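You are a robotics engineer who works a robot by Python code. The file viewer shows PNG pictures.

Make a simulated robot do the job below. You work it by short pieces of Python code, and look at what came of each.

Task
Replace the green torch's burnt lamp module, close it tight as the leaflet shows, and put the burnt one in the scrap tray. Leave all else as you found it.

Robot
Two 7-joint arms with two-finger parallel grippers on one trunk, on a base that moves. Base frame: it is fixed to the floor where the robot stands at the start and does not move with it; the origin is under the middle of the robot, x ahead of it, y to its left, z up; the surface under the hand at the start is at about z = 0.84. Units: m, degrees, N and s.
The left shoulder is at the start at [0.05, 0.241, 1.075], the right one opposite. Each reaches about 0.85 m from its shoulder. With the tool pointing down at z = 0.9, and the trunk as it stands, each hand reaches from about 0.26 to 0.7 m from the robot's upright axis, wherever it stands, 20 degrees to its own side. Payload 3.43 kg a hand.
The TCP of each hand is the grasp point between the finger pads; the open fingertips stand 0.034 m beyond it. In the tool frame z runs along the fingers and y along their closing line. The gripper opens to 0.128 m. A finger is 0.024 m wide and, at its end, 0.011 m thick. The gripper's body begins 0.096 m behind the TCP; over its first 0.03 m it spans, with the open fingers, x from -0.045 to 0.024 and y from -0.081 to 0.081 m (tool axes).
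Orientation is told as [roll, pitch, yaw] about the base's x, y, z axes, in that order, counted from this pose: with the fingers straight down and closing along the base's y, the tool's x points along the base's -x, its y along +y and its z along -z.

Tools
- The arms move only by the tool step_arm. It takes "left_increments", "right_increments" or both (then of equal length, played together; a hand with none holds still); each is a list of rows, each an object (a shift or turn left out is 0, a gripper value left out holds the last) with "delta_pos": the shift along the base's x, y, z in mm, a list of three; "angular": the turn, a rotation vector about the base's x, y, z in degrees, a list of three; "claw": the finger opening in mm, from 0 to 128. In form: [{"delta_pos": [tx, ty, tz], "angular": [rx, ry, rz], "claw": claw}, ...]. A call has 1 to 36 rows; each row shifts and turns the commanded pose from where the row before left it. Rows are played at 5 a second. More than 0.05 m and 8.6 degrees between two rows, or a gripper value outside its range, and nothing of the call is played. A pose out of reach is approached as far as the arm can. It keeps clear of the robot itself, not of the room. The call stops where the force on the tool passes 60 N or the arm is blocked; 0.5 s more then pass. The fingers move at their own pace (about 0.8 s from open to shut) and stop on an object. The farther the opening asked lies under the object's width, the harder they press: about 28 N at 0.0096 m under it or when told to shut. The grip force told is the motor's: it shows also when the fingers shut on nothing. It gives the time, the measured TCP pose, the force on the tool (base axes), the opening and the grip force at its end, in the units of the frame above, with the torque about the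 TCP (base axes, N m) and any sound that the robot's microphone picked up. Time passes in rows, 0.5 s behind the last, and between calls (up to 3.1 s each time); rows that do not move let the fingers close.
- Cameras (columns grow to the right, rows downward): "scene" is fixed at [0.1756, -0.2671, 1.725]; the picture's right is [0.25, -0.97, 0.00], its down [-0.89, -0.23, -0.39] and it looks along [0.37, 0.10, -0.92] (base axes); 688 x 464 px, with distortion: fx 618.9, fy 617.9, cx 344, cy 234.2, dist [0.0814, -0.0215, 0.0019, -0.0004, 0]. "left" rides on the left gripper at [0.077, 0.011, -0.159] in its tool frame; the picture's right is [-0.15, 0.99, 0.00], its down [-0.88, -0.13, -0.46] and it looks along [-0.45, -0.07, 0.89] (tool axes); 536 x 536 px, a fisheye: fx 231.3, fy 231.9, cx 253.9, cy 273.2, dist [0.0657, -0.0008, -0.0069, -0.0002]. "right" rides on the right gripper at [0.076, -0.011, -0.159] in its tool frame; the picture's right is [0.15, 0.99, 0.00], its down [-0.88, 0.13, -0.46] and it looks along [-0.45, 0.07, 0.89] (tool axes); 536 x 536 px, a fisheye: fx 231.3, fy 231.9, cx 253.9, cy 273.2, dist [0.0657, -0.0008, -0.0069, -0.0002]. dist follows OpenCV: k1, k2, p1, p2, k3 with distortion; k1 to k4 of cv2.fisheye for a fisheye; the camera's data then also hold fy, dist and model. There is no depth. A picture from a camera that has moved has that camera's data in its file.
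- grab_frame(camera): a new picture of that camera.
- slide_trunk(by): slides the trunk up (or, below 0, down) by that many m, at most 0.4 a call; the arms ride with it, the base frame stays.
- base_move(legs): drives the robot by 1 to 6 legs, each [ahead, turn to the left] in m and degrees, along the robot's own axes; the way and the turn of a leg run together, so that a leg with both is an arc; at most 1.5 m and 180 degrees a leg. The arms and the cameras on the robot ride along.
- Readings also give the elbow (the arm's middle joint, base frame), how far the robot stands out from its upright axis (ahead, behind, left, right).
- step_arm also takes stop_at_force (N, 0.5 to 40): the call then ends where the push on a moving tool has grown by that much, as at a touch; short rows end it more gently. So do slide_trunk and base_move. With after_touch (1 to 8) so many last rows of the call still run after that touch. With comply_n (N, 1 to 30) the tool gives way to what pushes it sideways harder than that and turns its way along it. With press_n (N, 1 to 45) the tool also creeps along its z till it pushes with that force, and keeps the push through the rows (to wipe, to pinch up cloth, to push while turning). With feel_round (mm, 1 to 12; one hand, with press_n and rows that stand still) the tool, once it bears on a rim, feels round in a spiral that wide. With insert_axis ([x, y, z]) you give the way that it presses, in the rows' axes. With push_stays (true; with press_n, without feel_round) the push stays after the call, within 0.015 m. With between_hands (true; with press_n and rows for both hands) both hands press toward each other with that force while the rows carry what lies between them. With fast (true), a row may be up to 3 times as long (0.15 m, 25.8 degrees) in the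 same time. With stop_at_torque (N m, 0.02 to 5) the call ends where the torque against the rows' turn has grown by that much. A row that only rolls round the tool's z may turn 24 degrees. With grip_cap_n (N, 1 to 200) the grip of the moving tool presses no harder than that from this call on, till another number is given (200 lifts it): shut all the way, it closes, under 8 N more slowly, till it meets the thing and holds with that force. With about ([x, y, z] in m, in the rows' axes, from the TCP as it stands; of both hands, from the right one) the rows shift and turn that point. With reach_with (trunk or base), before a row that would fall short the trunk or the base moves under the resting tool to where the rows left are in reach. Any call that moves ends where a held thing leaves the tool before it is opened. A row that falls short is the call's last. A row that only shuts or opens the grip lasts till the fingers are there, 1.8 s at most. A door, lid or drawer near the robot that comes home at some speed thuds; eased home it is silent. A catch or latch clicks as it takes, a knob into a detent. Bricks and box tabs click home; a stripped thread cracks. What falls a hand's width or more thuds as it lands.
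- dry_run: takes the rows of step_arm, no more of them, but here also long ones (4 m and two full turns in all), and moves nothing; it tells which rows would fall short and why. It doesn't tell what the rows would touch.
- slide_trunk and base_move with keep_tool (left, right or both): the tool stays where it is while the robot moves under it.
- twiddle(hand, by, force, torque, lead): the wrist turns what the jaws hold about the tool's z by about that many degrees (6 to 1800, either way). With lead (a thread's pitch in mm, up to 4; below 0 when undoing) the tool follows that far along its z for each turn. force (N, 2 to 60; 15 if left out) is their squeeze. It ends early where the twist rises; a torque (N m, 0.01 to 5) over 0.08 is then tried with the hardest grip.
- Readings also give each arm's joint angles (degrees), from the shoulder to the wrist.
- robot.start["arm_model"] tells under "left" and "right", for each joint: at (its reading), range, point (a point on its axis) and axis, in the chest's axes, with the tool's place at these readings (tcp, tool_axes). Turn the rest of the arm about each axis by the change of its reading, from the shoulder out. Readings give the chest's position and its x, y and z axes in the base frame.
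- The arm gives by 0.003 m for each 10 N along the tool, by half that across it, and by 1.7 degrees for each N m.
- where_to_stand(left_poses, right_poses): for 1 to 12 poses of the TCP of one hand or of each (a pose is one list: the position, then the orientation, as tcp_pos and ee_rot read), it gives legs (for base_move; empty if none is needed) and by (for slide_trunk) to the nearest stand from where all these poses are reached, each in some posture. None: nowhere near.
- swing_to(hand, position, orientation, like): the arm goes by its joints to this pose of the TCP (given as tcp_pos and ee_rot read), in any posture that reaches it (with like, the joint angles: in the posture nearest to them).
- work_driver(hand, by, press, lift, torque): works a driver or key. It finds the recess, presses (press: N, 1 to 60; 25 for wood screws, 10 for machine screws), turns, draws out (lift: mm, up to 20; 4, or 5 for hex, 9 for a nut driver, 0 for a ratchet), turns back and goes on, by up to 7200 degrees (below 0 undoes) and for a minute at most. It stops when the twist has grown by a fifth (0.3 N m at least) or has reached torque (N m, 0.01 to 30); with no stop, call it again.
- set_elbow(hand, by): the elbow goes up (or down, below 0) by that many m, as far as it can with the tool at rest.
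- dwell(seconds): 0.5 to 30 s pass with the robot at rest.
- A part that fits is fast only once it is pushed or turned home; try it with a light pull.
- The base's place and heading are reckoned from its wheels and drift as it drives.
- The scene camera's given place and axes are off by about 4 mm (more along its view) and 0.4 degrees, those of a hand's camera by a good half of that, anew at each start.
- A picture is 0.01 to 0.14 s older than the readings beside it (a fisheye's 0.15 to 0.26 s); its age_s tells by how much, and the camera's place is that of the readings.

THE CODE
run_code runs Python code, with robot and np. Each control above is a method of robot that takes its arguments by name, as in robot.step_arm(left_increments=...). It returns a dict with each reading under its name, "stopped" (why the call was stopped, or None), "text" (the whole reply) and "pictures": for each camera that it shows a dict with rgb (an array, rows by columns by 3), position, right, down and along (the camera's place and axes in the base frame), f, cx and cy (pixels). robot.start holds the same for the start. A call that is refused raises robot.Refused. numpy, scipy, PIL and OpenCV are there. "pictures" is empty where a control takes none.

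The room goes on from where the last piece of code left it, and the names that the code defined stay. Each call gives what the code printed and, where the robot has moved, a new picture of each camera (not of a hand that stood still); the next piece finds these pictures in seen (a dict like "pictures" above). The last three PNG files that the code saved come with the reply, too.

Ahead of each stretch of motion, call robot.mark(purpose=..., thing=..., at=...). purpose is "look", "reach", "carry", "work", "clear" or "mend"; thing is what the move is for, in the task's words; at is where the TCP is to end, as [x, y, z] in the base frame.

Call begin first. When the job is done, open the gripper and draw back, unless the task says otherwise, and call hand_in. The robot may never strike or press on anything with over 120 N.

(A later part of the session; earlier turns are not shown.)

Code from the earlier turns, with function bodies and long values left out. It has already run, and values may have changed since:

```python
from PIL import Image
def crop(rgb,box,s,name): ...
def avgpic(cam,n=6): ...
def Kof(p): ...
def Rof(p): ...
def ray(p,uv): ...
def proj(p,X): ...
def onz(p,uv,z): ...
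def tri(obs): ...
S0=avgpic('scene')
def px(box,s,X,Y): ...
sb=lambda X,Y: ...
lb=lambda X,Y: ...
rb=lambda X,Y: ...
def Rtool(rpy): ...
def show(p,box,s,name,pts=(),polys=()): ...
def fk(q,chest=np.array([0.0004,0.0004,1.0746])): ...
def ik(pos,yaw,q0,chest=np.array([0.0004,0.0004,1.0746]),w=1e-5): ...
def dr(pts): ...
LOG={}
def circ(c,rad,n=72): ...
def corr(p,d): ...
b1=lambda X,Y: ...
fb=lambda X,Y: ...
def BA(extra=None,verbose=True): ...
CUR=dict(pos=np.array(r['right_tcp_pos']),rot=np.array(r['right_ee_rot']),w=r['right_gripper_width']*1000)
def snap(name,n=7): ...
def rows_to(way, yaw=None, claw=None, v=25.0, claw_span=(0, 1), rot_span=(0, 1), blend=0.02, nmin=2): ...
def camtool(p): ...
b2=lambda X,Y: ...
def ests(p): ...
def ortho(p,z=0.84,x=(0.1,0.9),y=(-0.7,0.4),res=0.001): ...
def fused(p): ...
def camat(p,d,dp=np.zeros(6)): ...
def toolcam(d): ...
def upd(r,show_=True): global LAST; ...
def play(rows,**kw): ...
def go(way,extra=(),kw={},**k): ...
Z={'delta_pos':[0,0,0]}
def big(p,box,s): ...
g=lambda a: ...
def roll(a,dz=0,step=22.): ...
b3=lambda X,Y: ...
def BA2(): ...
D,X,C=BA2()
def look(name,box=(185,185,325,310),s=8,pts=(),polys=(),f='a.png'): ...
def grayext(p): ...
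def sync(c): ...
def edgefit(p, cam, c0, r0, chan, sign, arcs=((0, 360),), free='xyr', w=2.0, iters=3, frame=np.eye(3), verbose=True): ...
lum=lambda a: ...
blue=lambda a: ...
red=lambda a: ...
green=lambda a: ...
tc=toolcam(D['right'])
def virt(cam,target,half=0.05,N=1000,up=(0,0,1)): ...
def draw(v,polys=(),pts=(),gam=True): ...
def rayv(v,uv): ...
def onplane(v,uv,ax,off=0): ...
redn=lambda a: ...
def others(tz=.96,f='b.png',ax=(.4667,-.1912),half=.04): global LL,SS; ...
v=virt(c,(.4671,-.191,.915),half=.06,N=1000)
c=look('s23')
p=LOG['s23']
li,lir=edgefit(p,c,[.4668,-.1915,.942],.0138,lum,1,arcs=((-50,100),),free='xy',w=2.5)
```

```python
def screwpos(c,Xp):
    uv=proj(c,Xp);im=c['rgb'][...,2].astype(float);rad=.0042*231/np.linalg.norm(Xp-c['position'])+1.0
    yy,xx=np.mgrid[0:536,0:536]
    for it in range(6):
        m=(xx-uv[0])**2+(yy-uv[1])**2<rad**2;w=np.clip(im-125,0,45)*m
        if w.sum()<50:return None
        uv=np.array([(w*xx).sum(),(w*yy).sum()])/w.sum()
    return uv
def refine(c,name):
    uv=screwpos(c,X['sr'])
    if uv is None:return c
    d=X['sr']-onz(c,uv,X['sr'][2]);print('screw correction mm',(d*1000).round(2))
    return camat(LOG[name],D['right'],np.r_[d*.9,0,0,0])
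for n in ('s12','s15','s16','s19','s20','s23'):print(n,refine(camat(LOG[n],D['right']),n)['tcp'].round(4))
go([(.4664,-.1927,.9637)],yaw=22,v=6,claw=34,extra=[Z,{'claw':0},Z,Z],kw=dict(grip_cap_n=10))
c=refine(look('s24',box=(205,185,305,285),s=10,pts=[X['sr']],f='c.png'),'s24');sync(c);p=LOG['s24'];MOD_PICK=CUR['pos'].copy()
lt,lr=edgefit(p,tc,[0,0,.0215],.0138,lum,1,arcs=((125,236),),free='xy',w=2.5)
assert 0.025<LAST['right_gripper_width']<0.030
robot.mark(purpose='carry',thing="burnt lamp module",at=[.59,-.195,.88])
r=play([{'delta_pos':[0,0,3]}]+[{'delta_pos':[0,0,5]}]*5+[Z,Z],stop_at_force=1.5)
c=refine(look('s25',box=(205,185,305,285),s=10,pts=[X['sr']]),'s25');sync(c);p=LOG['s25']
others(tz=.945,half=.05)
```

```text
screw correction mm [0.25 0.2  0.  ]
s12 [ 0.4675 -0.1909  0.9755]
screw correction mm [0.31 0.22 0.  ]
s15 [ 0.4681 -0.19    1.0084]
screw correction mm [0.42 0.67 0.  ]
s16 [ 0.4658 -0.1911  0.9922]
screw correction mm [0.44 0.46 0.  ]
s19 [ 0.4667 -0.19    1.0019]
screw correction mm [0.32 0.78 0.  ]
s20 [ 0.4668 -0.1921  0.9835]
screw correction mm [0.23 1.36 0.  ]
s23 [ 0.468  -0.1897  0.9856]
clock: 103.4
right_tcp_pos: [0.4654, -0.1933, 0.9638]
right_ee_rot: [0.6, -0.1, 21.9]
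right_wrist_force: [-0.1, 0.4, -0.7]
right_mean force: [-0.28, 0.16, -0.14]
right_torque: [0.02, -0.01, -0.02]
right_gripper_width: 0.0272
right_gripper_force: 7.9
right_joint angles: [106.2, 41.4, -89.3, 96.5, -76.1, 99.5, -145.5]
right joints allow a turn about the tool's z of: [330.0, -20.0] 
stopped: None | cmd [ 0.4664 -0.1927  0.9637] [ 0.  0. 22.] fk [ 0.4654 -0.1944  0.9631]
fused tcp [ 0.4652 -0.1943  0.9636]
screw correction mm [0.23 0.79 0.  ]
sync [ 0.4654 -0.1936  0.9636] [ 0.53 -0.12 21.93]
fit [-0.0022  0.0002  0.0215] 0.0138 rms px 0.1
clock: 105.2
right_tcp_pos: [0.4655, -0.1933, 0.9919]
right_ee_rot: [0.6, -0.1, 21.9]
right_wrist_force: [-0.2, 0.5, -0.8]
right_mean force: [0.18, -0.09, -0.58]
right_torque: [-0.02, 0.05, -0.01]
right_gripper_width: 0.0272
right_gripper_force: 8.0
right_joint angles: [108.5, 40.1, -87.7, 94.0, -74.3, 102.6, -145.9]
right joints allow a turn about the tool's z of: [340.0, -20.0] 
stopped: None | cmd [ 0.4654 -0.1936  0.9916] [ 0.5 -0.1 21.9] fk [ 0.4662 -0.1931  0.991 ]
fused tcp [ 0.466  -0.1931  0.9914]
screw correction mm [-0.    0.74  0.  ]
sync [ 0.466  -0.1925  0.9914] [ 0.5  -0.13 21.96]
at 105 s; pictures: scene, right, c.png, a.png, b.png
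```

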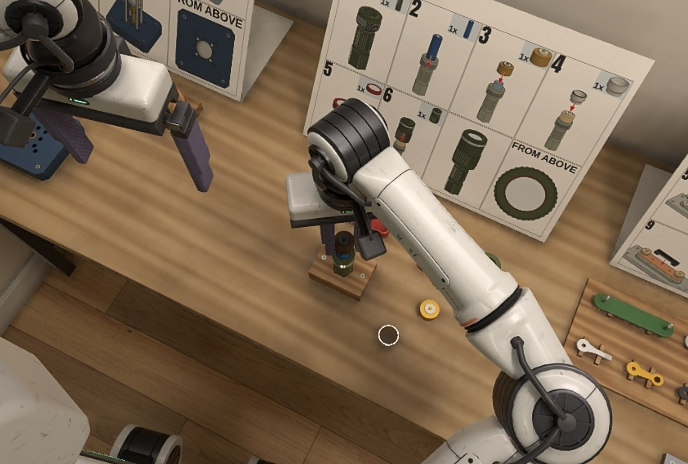

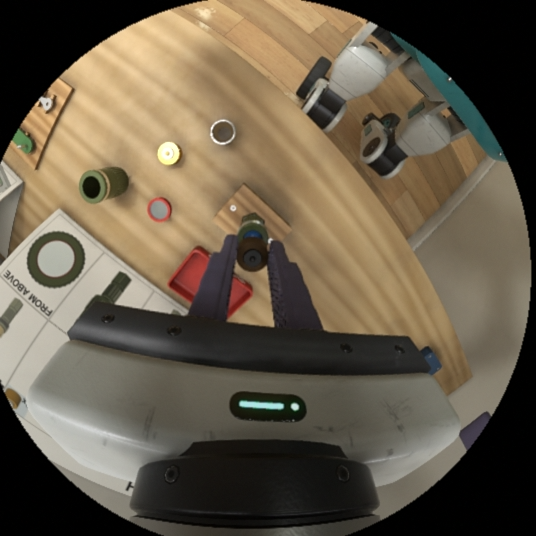

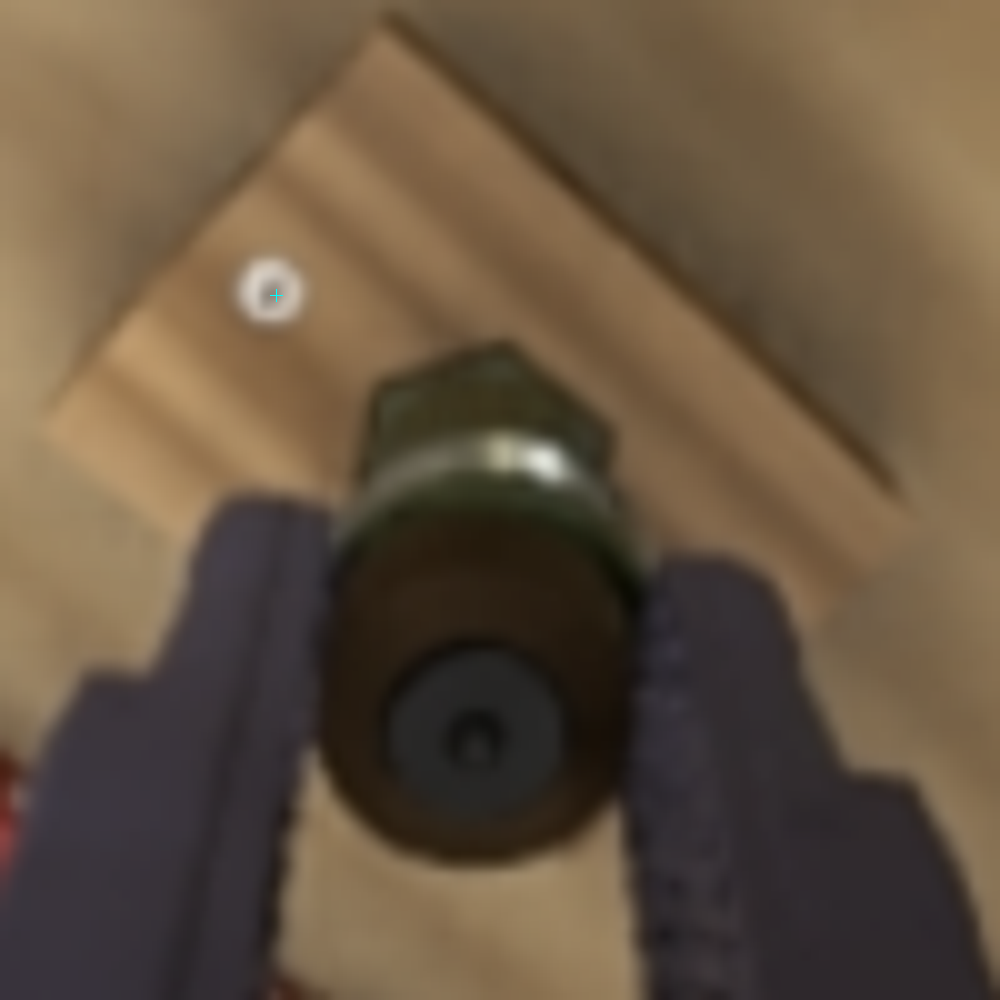

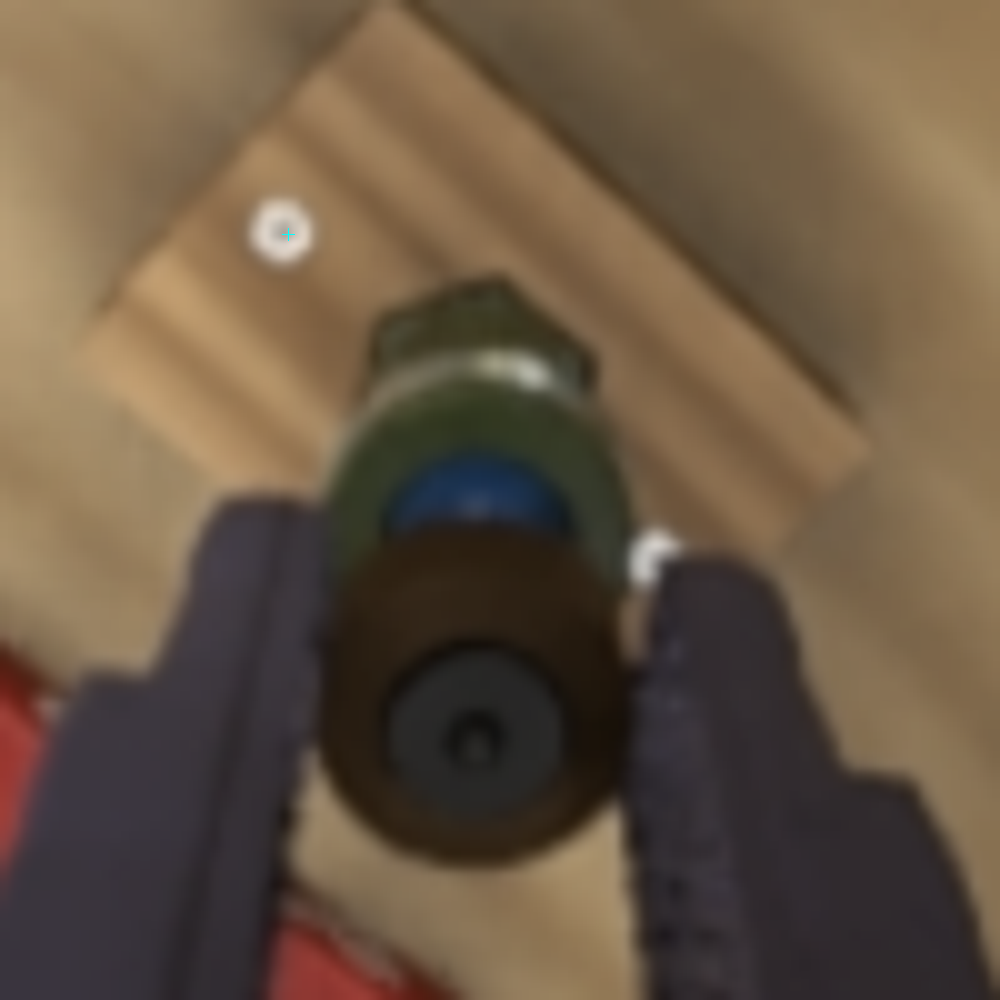

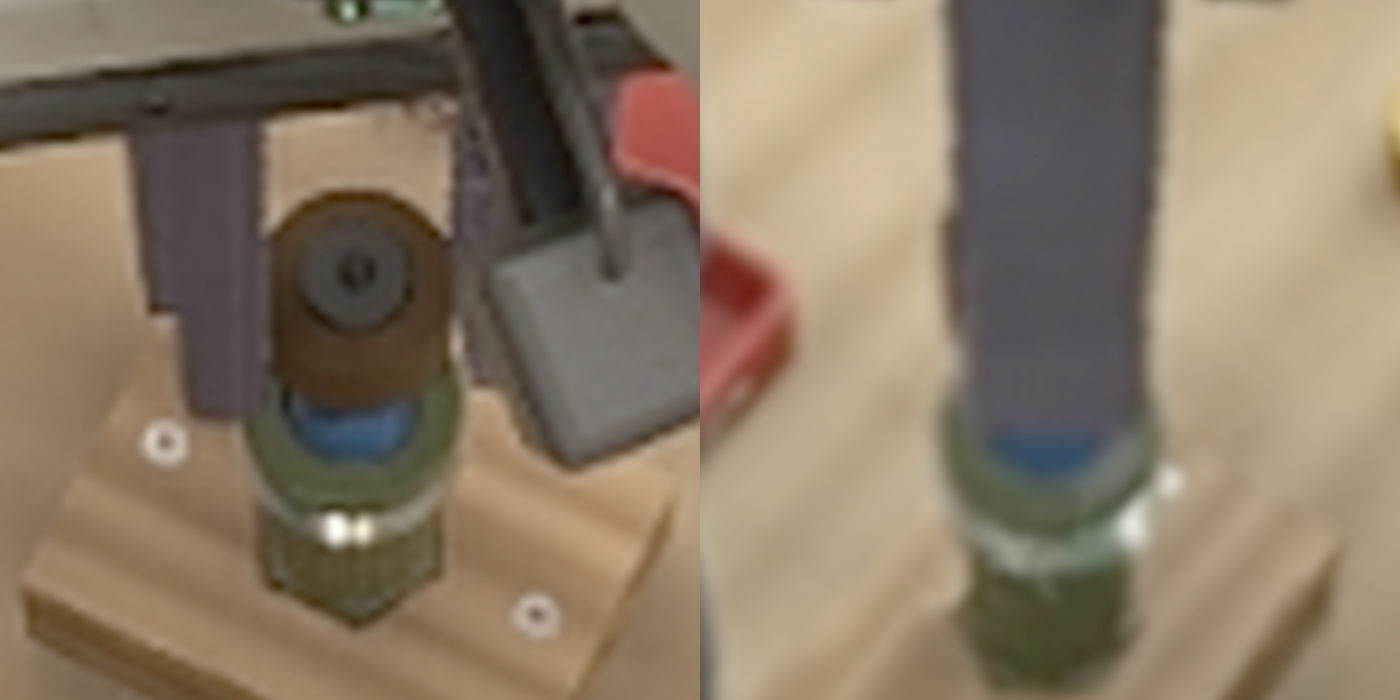

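```python
cs=corr(S0,D['scene'])
TR=np.array([onz(cs,sb(*q),.858) for q in [(332,45),(697,195),(578,447),(205,272)]]);print(TR.round(4),TR.mean(0))
tx,ty=TR.mean(0)[:2]+[-.004,0];assert abs(tx-.586)<.01 and abs(ty+.196)<.01
robot.mark(purpose='carry',thing="burnt lamp module",at=[float(tx),float(ty),.881])
go([(tx,ty,.995),(tx,ty,.889)],yaw=-12,v=19,blend=.05,rot_span=(0,.7))
r=play([{'delta_pos':[0,0,-1.5]}]*10,stop_at_force=2)
c=look('s26',box=(175,160,335,320),s=6);sync(c);p=LOG['s26'];c26=c
v=virt(c,(.4671,-.191,.915),half=.05,N=1000)
Image.fromarray(draw(v,pts=[X['sr'],X['sl']]+[(.4671,-.191,z) for z in np.arange(.90,.951,.01)])).save('c.png')
others(tz=.93)
```

```text
[[ 0.6336 -0.1516  0.858 ]
 [ 0.6145 -0.2551  0.858 ]
 [ 0.537  -0.241   0.858 ]
 [ 0.5606 -0.1363  0.858 ]] [ 0.58643097 -0.19598957  0.858     ]
clock: 107.8
right_tcp_pos: [0.5825, -0.1973, 0.8894]
right_ee_rot: [-0.3, 0.3, -12.1]
right_wrist_force: [0.2, 0.0, -0.3]
right_torque: [0.0, -0.01, 0.0]
right_gripper_width: 0.0272
right_gripper_force: 8.6
right_joint angles: [98.3, 26.8, -95.5, 64.5, -82.6, 91.9, -130.5]
right joints allow a turn about the tool's z of: [300.0, -40.0] 
stopped: None | cmd [ 0.5824 -0.196   0.889 ] [  0.   0. -12.] fk [ 0.5827 -0.1974  0.8887]
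clock: 109.7
right_tcp_pos: [0.5819, -0.1966, 0.8823]
right_ee_rot: [-0.3, 0.3, -12.1]
right_wrist_force: [-0.1, -0.8, 1.4]
right_torque: [-0.01, -0.03, 0.01]
right_gripper_width: 0.0272
right_gripper_force: 7.9
right_joint angles: [97.6, 27.0, -95.6, 64.9, -82.9, 91.2, -130.4]
right joints allow a turn about the tool's z of: [300.0, -40.0]
stopped in row 7 (right hand): the force on the tool changed by as much as was asked; the commanded pose now lies on the row's line, as far along as the tool got 
stopped: stopped in row 7 (right hand): the force on the tool changed by as much as was asked; the commanded pose now lies on the row's line, as far along as the tool got | cmd [ 0.5824 -0.196   0.874 ] [  0.   0. -12.] fk [ 0.5821 -0.1972  0.8815]
fused tcp [ 0.5819 -0.1971  0.8815]
sync [ 0.5819 -0.1971  0.8815] [ -0.2    0.22 -11.98]
at 110 s; pictures: scene, right, a.png, c.png, b.png
```

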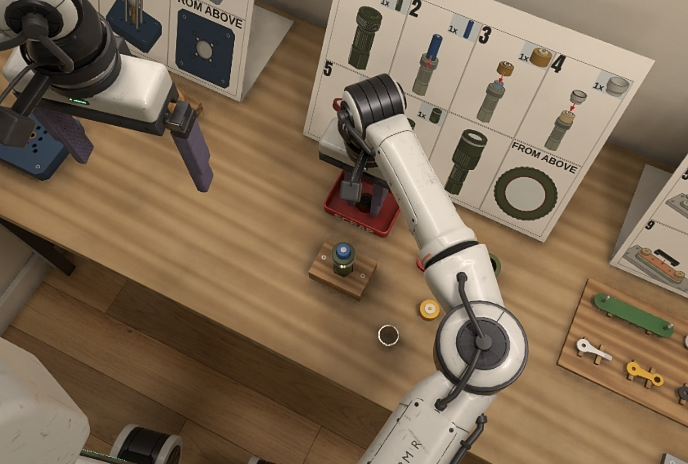

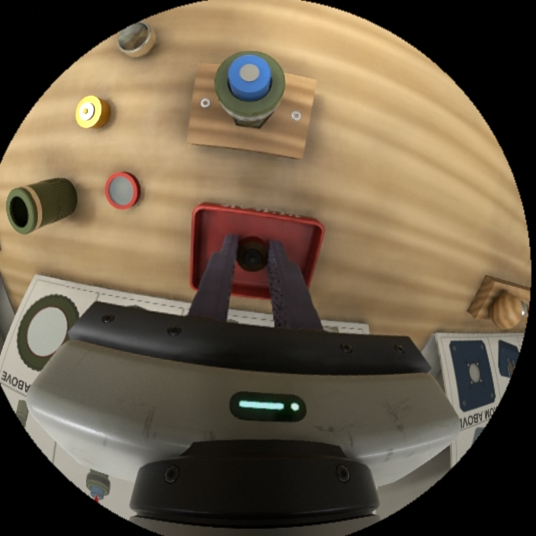

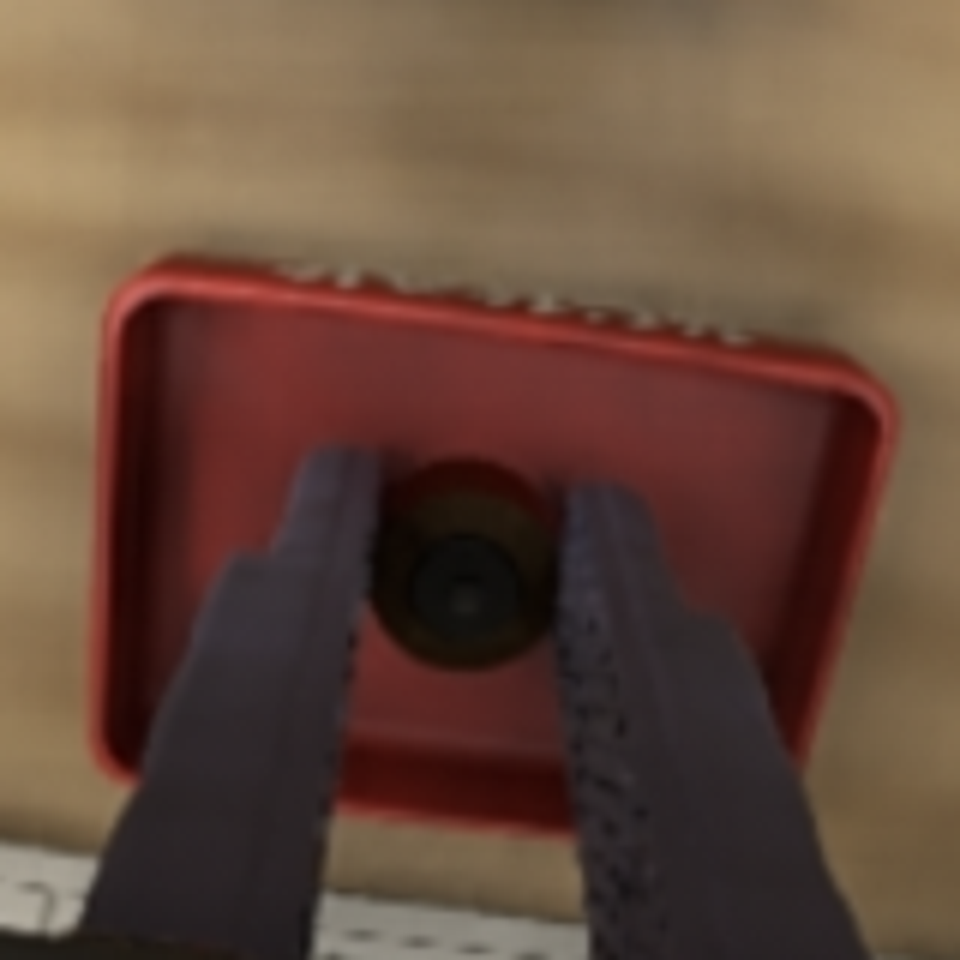

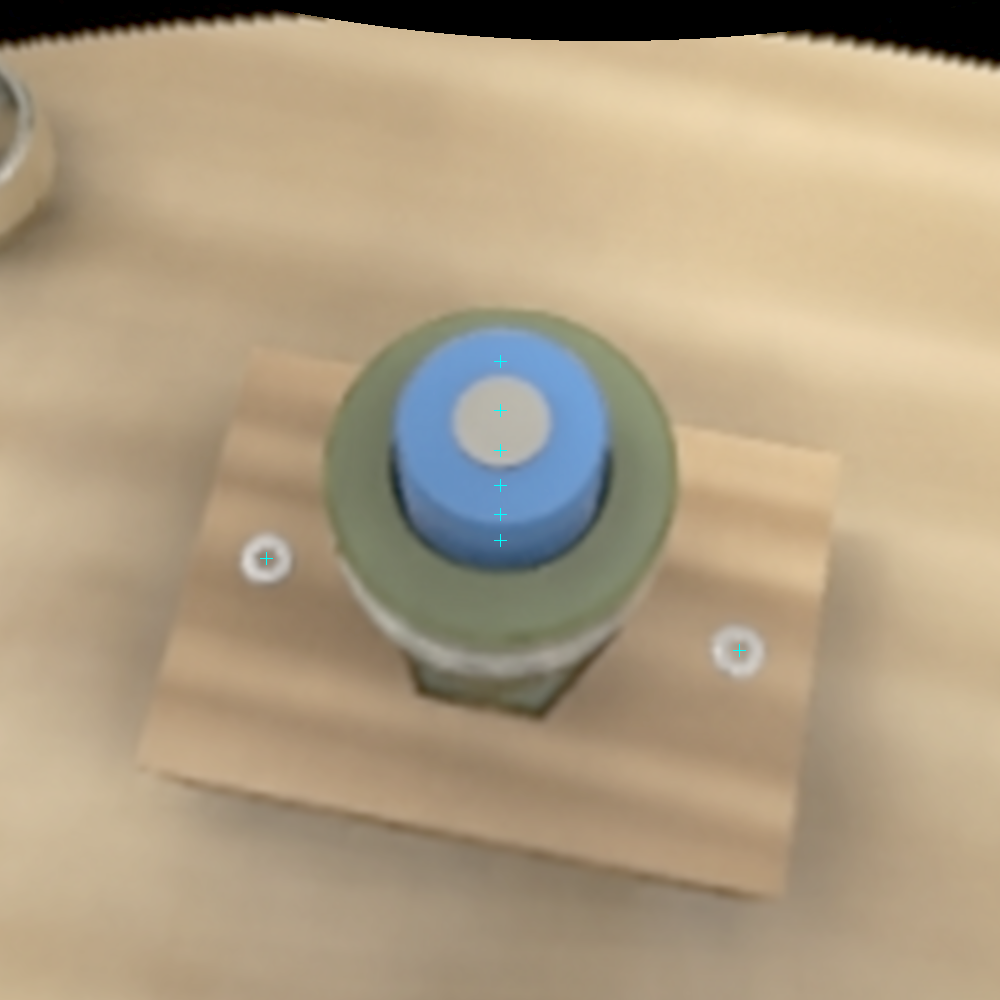

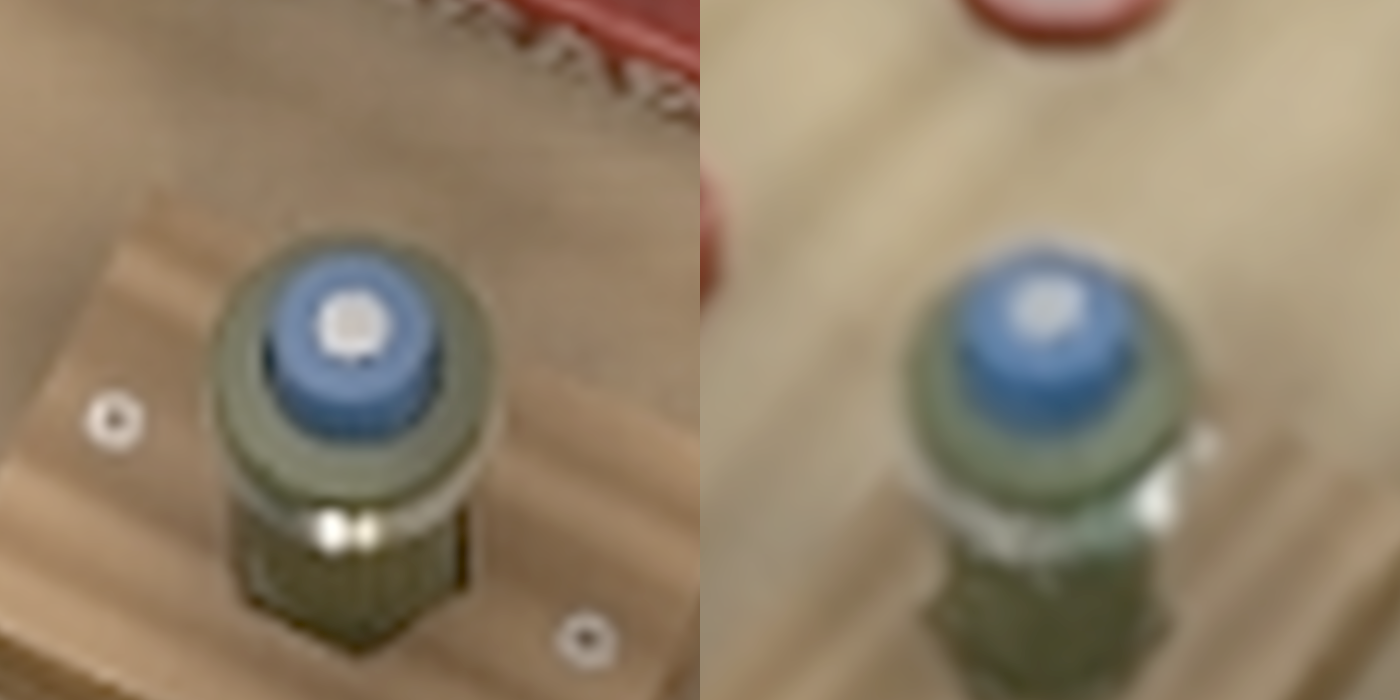

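```python
a=edgefit(SS,SS,[.467,-.1912,.9375],.004,red,-1,free='xyr',w=1.5)[0];b=edgefit(LL,LL,[.467,-.1912,.9375],.004,red,-1,free='xyr',w=1.2)[0]
d=edgefit(c26,c26,[.467,-.191,.9375],.004,red,-1,free='xyr',w=3)[0]
NUB,e=tri([(SS,proj(SS,a)),(LL,proj(LL,b)),(c26,proj(c26,d))]);print(NUB,e)
edgefit(c26,c26,[.467,-.191,.9365],.009,blue,-1,arcs=((100,260),),free='xyr',w=3)
robot.mark(purpose='clear',thing="burnt lamp module",at=[.582,-.197,.882])
play([{'claw':38},Z,Z])
robot.mark(purpose='reach',thing="new lamp module",at=[.4396,-.3284,.878])
go([(.5819,-.1971,.935),(.4398,-.3282,.935),(.4398,-.3282,.90)],yaw=12,rot_span=(.25,.85),v=22,blend=.03,extra=[Z,Z])
c=look('s27');sync(c);p=LOG['s27']
yel=lambda a:a[...,0]-a[...,2]
li,lir=edgefit(p,c,[.4398,-.3282,.858],.0075,blue,-1,free='xyr',w=2.5)
lo,lor=edgefit(p,c,[.4398,-.3282,.856],.0138,blue,1,arcs=((-70,95),),free='xy',w=2.5)
show(p,(205,185,305,285),10,'a.png',[proj(c,X['led'])],[proj(c,circ(li,lir)),proj(c,circ(lo,lor))])
```

```text
fit [ 0.4671 -0.1914  0.9375] 0.00392 rms px 0.08
fit [ 0.4674 -0.1918  0.9375] 0.00395 rms px 0.13
fit [ 0.4671 -0.1909  0.9375] 0.00403 rms px 0.08
[ 0.46711821 -0.19124148  0.93794645] [array([-0.1, -0.2]), array([ 0.1, -0.1]), array([-0.9, -0.2])]
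fit [ 0.467  -0.1909  0.9365] 0.00882 rms px 0.11
clock: 110.7
right_tcp_pos: [0.5819, -0.1966, 0.8823]
right_ee_rot: [-0.3, 0.3, -12.0]
right_wrist_force: [-0.4, 0.6, 0.1]
right_mean force: [-0.2, -0.13, 0.17]
right_torque: [-0.01, 0.03, -0.02]
right_gripper_width: 0.0385
right_gripper_force: 0.2
right_joint angles: [97.6, 27.0, -95.6, 64.9, -82.9, 91.2, -130.4]
right joints allow a turn about the tool's z of: [300.0, -40.0] 
stopped: None | cmd [ 0.5819 -0.1971  0.8815] [ -0.2   0.2 -12. ] fk [ 0.5821 -0.1972  0.8815]
clock: 113.6
right_tcp_pos: [0.4388, -0.327, 0.9022]
right_ee_rot: [-0.1, -0.1, 11.8]
right_wrist_force: [0.1, 0.3, 0.6]
right_mean force: [0.0, 0.08, -0.17]
right_torque: [0.0, 0.02, -0.03]
right_gripper_width: 0.0385
right_gripper_force: 0.1
right_joint angles: [102.2, 63.7, -94.0, 105.0, -83.0, 95.3, -150.3]
right joints allow a turn about the tool's z of: [320.0, -20.0] 
stopped: None | cmd [ 0.4398 -0.3282  0.9   ] [ 0.  0. 12.] fk [ 0.4395 -0.3276  0.8999]
fused tcp [ 0.4395 -0.3271  0.9008]
sync [ 0.4395 -0.3271  0.9008] [-0.06 -0.04 11.78]
fit [ 0.4394 -0.3282  0.858 ] 0.00798 rms px 0.14
fit [ 0.4414 -0.3265  0.856 ] 0.0138 rms px 0.66
at 114 s; pictures: scene, right, a.png
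```

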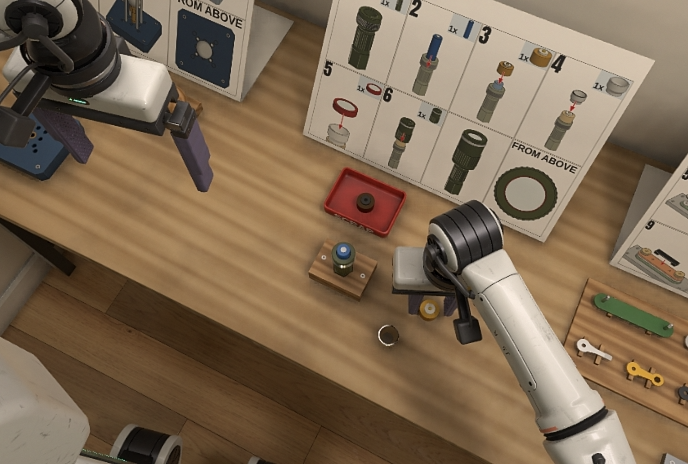

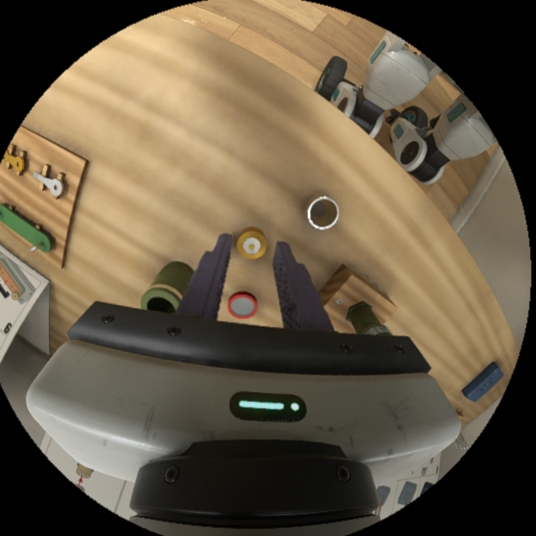

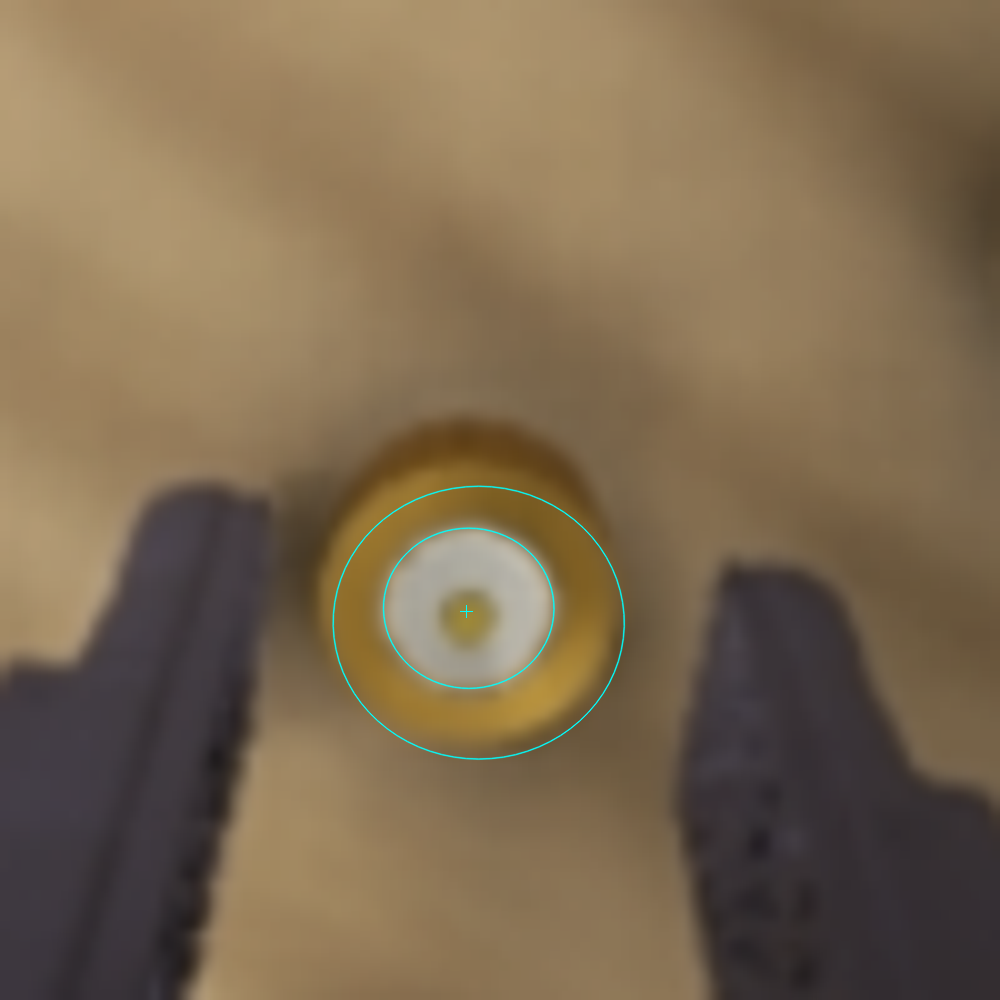

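```python
go([(.4396,-.3278,.8783)],v=6,claw=34,extra=[Z,{'claw':0},Z,Z],kw=dict(grip_cap_n=14))
c=look('s28',box=(205,185,305,285),s=10,f='c.png');sync(c);p=LOG['s28'];NEW_PICK=CUR['pos'].copy();c28=c
zt=NEW_PICK[2]-.8585
mt,mr=edgefit(p,tc,[0,0,zt],.0078,blue,-1,free='xyr',w=2.5)
assert 0.025<LAST['right_gripper_width']<0.030 and np.abs(mt[:2]).max()<.003
robot.mark(purpose='carry',thing="new lamp module",at=[.4671,-.1911,.964])
t=np.array([.4671,-.1911,0])-Rtool([0,0,22])@np.array([mt[0],mt[1],0])
go([(NEW_PICK[0],NEW_PICK[1],1.0),(t[0],t[1],1.0),(t[0],t[1],.981)],yaw=22,rot_span=(.3,.85),v=20,blend=.045,extra=[Z,Z])
c=refine(look('s29',box=(205,185,305,285),s=10,pts=[X['sr']]),'s29');sync(c);p=LOG['s29']
mt,mr=edgefit(p,tc,[0,0,zt],.0078,blue,-1,free='xyr',w=2.5)
print('module axis at bottom',(c['tcp']+c['Rt']@np.array([mt[0],mt[1],NEW_PICK[2]-.84])).round(4))
others(tz=.945,half=.04)
```

```text
clock: 115.9
right_tcp_pos: [0.4385, -0.3282, 0.8776]
right_ee_rot: [-0.1, 0.0, 11.8]
right_wrist_force: [0.2, 0.2, 0.3]
right_mean force: [0.12, -0.24, 0.32]
right_torque: [0.02, -0.01, 0.04]
right_gripper_width: 0.0274
right_gripper_force: 14.3
right_joint angles: [99.6, 64.2, -94.8, 105.7, -85.0, 92.6, -150.3]
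right joints allow a turn about the tool's z of: [320.0, -20.0] 
stopped: None | cmd [ 0.4396 -0.3278  0.8783] [-0.1 -0.  11.8] fk [ 0.4394 -0.3285  0.8774]
fused tcp [ 0.4389 -0.3287  0.8777]
sync [ 0.4389 -0.3287  0.8777] [-0.06 -0.   11.81]
fit [-0.0007  0.0004  0.0192] 0.00796 rms px 0.34
clock: 119.0
right_tcp_pos: [0.466, -0.1903, 0.9831]
right_ee_rot: [0.0, -0.3, 22.1]
right_wrist_force: [-0.5, 0.1, -1.2]
right_mean force: [0.05, -0.09, -0.21]
right_torque: [-0.01, 0.0, 0.03]
right_gripper_width: 0.0274
right_gripper_force: 12.9
right_joint angles: [108.2, 40.0, -89.0, 95.0, -75.0, 101.2, -145.6]
right joints allow a turn about the tool's z of: [340.0, -20.0] 
stopped: None | cmd [ 0.4666 -0.1917  0.981 ] [ 0.  0. 22.] fk [ 0.4664 -0.191   0.9807]
fused tcp [ 0.4663 -0.1908  0.9815]
screw correction mm [0.43 0.31 0.  ]
sync [ 0.4667 -0.1905  0.9815] [-0.11 -0.22 22.17]
fit [-0.0008  0.0003  0.0192] 0.00747 rms px 0.41
module axis at bottom [ 0.4675 -0.19    0.9438]
at 119 s; pictures: scene, right, c.png, a.png, b.png
```

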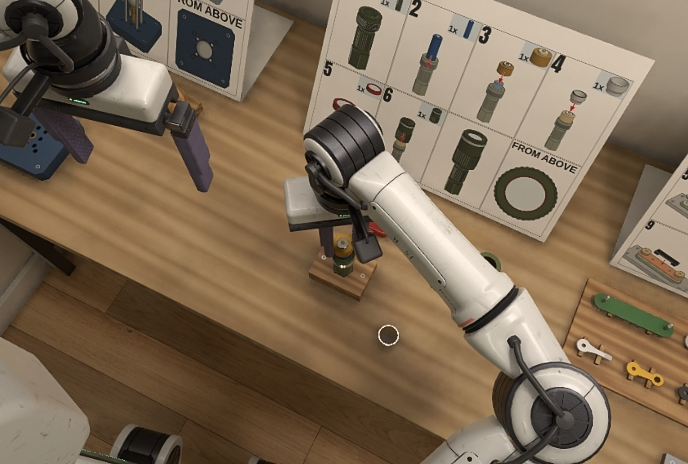

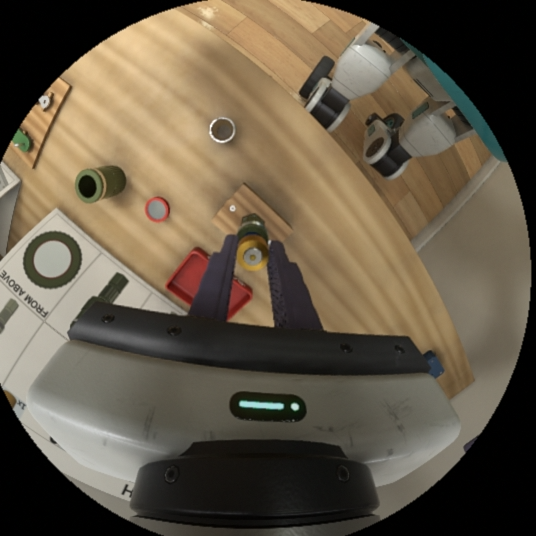

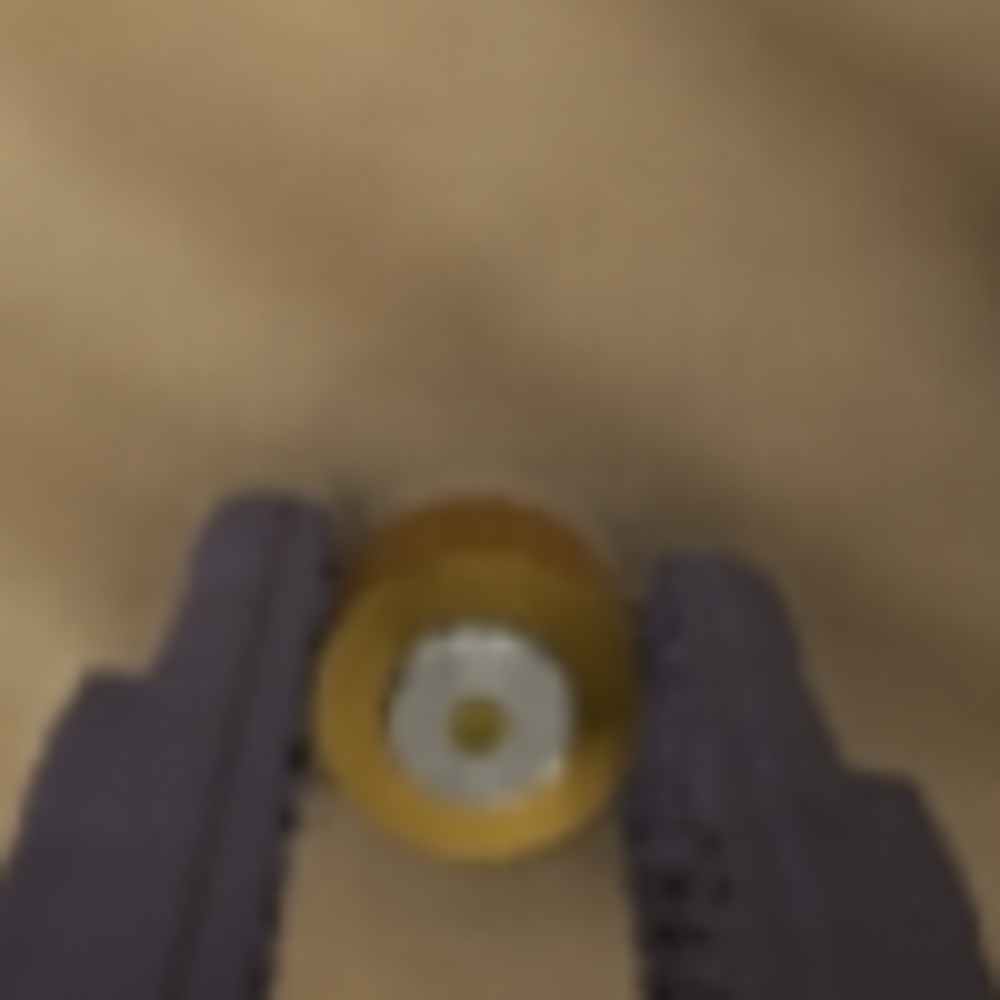

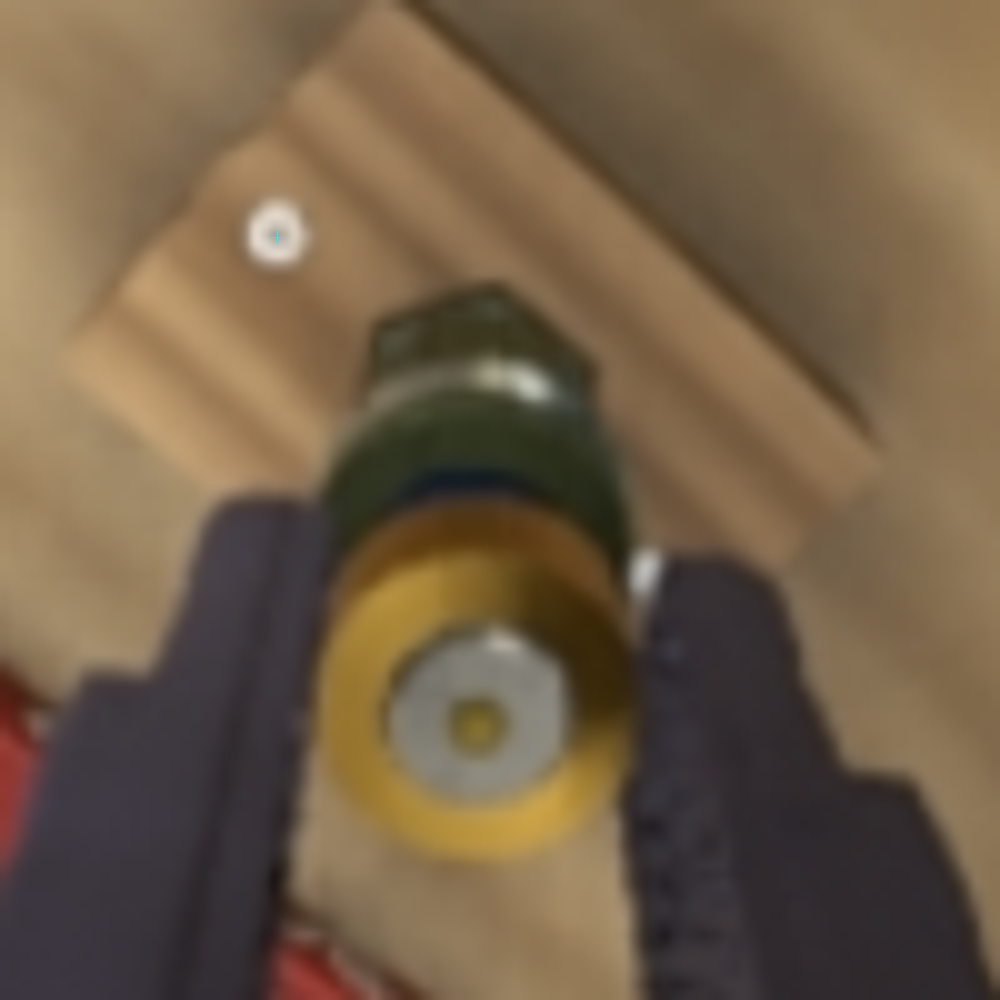

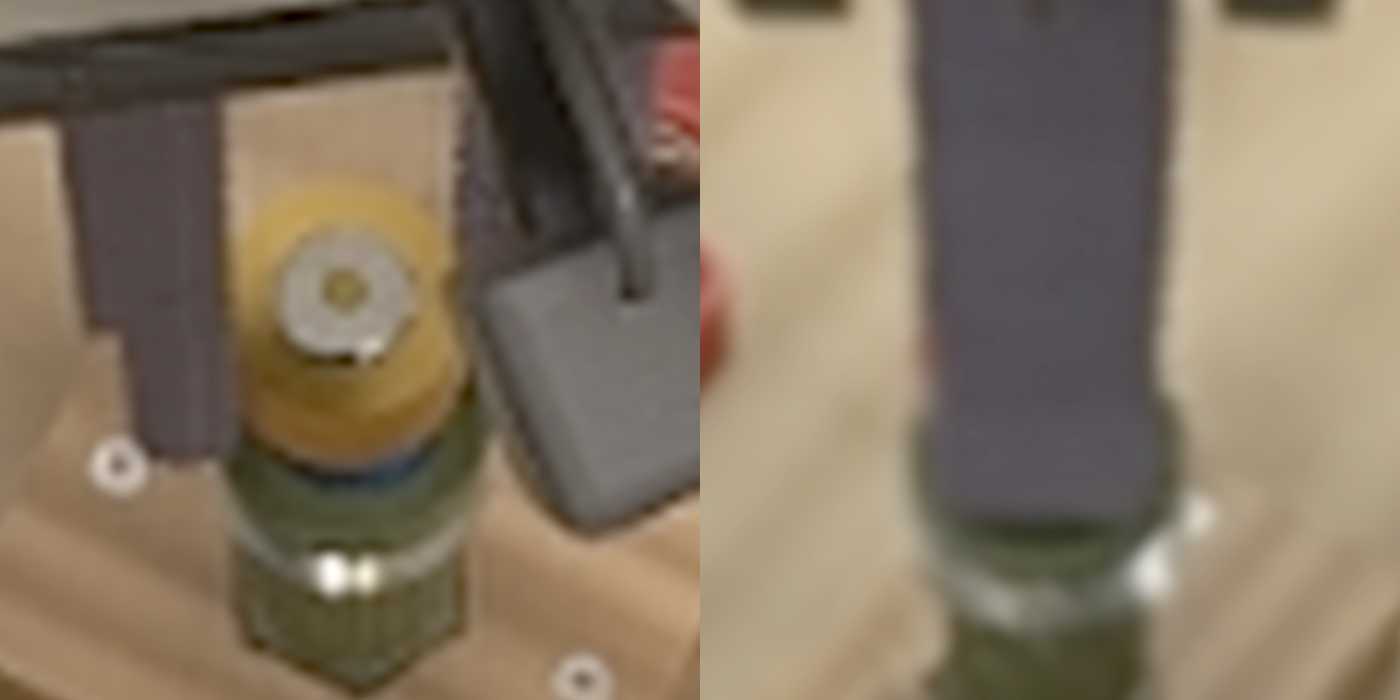

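```python
r=play([{'delta_pos':[-.25,-.65,-1.5]},{'delta_pos':[-.15,-.4,-1.5]}]+[{'delta_pos':[0,0,-1.5]}]*12,stop_at_force=3)
upd(robot.dwell(seconds=.5))
c=refine(look('s30',box=(205,185,305,285),s=10,pts=[X['sr']]),'s30');sync(c);p=LOG['s30']
mt,mr=edgefit(p,tc,[0,0,zt],.0078,blue,-1,free='xyr',w=2.5)
print('module axis at bottom',(c['tcp']+c['Rt']@np.array([mt[0],mt[1],NEW_PICK[2]-.84])).round(4))
others(tz=.94,half=.04)
```

```text
clock: 122.3
right_tcp_pos: [0.4663, -0.1943, 0.9641]
right_ee_rot: [0.0, -0.2, 22.0]
right_wrist_force: [0.5, 0.4, 0.4]
right_torque: [-0.02, 0.01, -0.01]
right_gripper_width: 0.0274
right_gripper_force: 12.7
right_joint angles: [106.4, 40.8, -89.5, 96.3, -76.5, 99.5, -145.4]
right joints allow a turn about the tool's z of: [330.0, -20.0]
stopped in row 14 (right hand): the force on the tool changed by as much as was asked; the commanded pose now lies on the row's line, as far along as the tool got 
stopped: stopped in row 14 (right hand): the force on the tool changed by as much as was asked; the commanded pose now lies on the row's line, as far along as the tool got | cmd [ 0.4663 -0.1916  0.9605] [-0.1 -0.2 22.2] fk [ 0.4673 -0.1925  0.9636]
clock: 122.9
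right_tcp_pos: [0.4663, -0.1942, 0.9641]
right_ee_rot: [0.0, -0.2, 22.1]
right_wrist_force: [-0.8, -0.1, 0.9]
right_mean force: [-0.06, 0.09, 0.41]
right_torque: [-0.01, 0.0, -0.01]
right_gripper_width: 0.0274
right_gripper_force: 13.5
right_joint angles: [106.4, 40.8, -89.5, 96.3, -76.5, 99.5, -145.5] 
stopped: None | cmd [ 0.4663 -0.1916  0.9605] [-0.1 -0.2 22.2] fk [ 0.4673 -0.1925  0.9636]
fused tcp [ 0.4673 -0.1931  0.9635]
screw correction mm [-0.35  0.84  0.  ]
sync [ 0.4669 -0.1923  0.9635] [-0.05 -0.22 22.16]
fit [-0.0007  0.0003  0.0192] 0.00748 rms px 0.43
module axis at bottom [ 0.4676 -0.1918  0.9257]
at 123 s; pictures: scene, right, a.png, b.png
```

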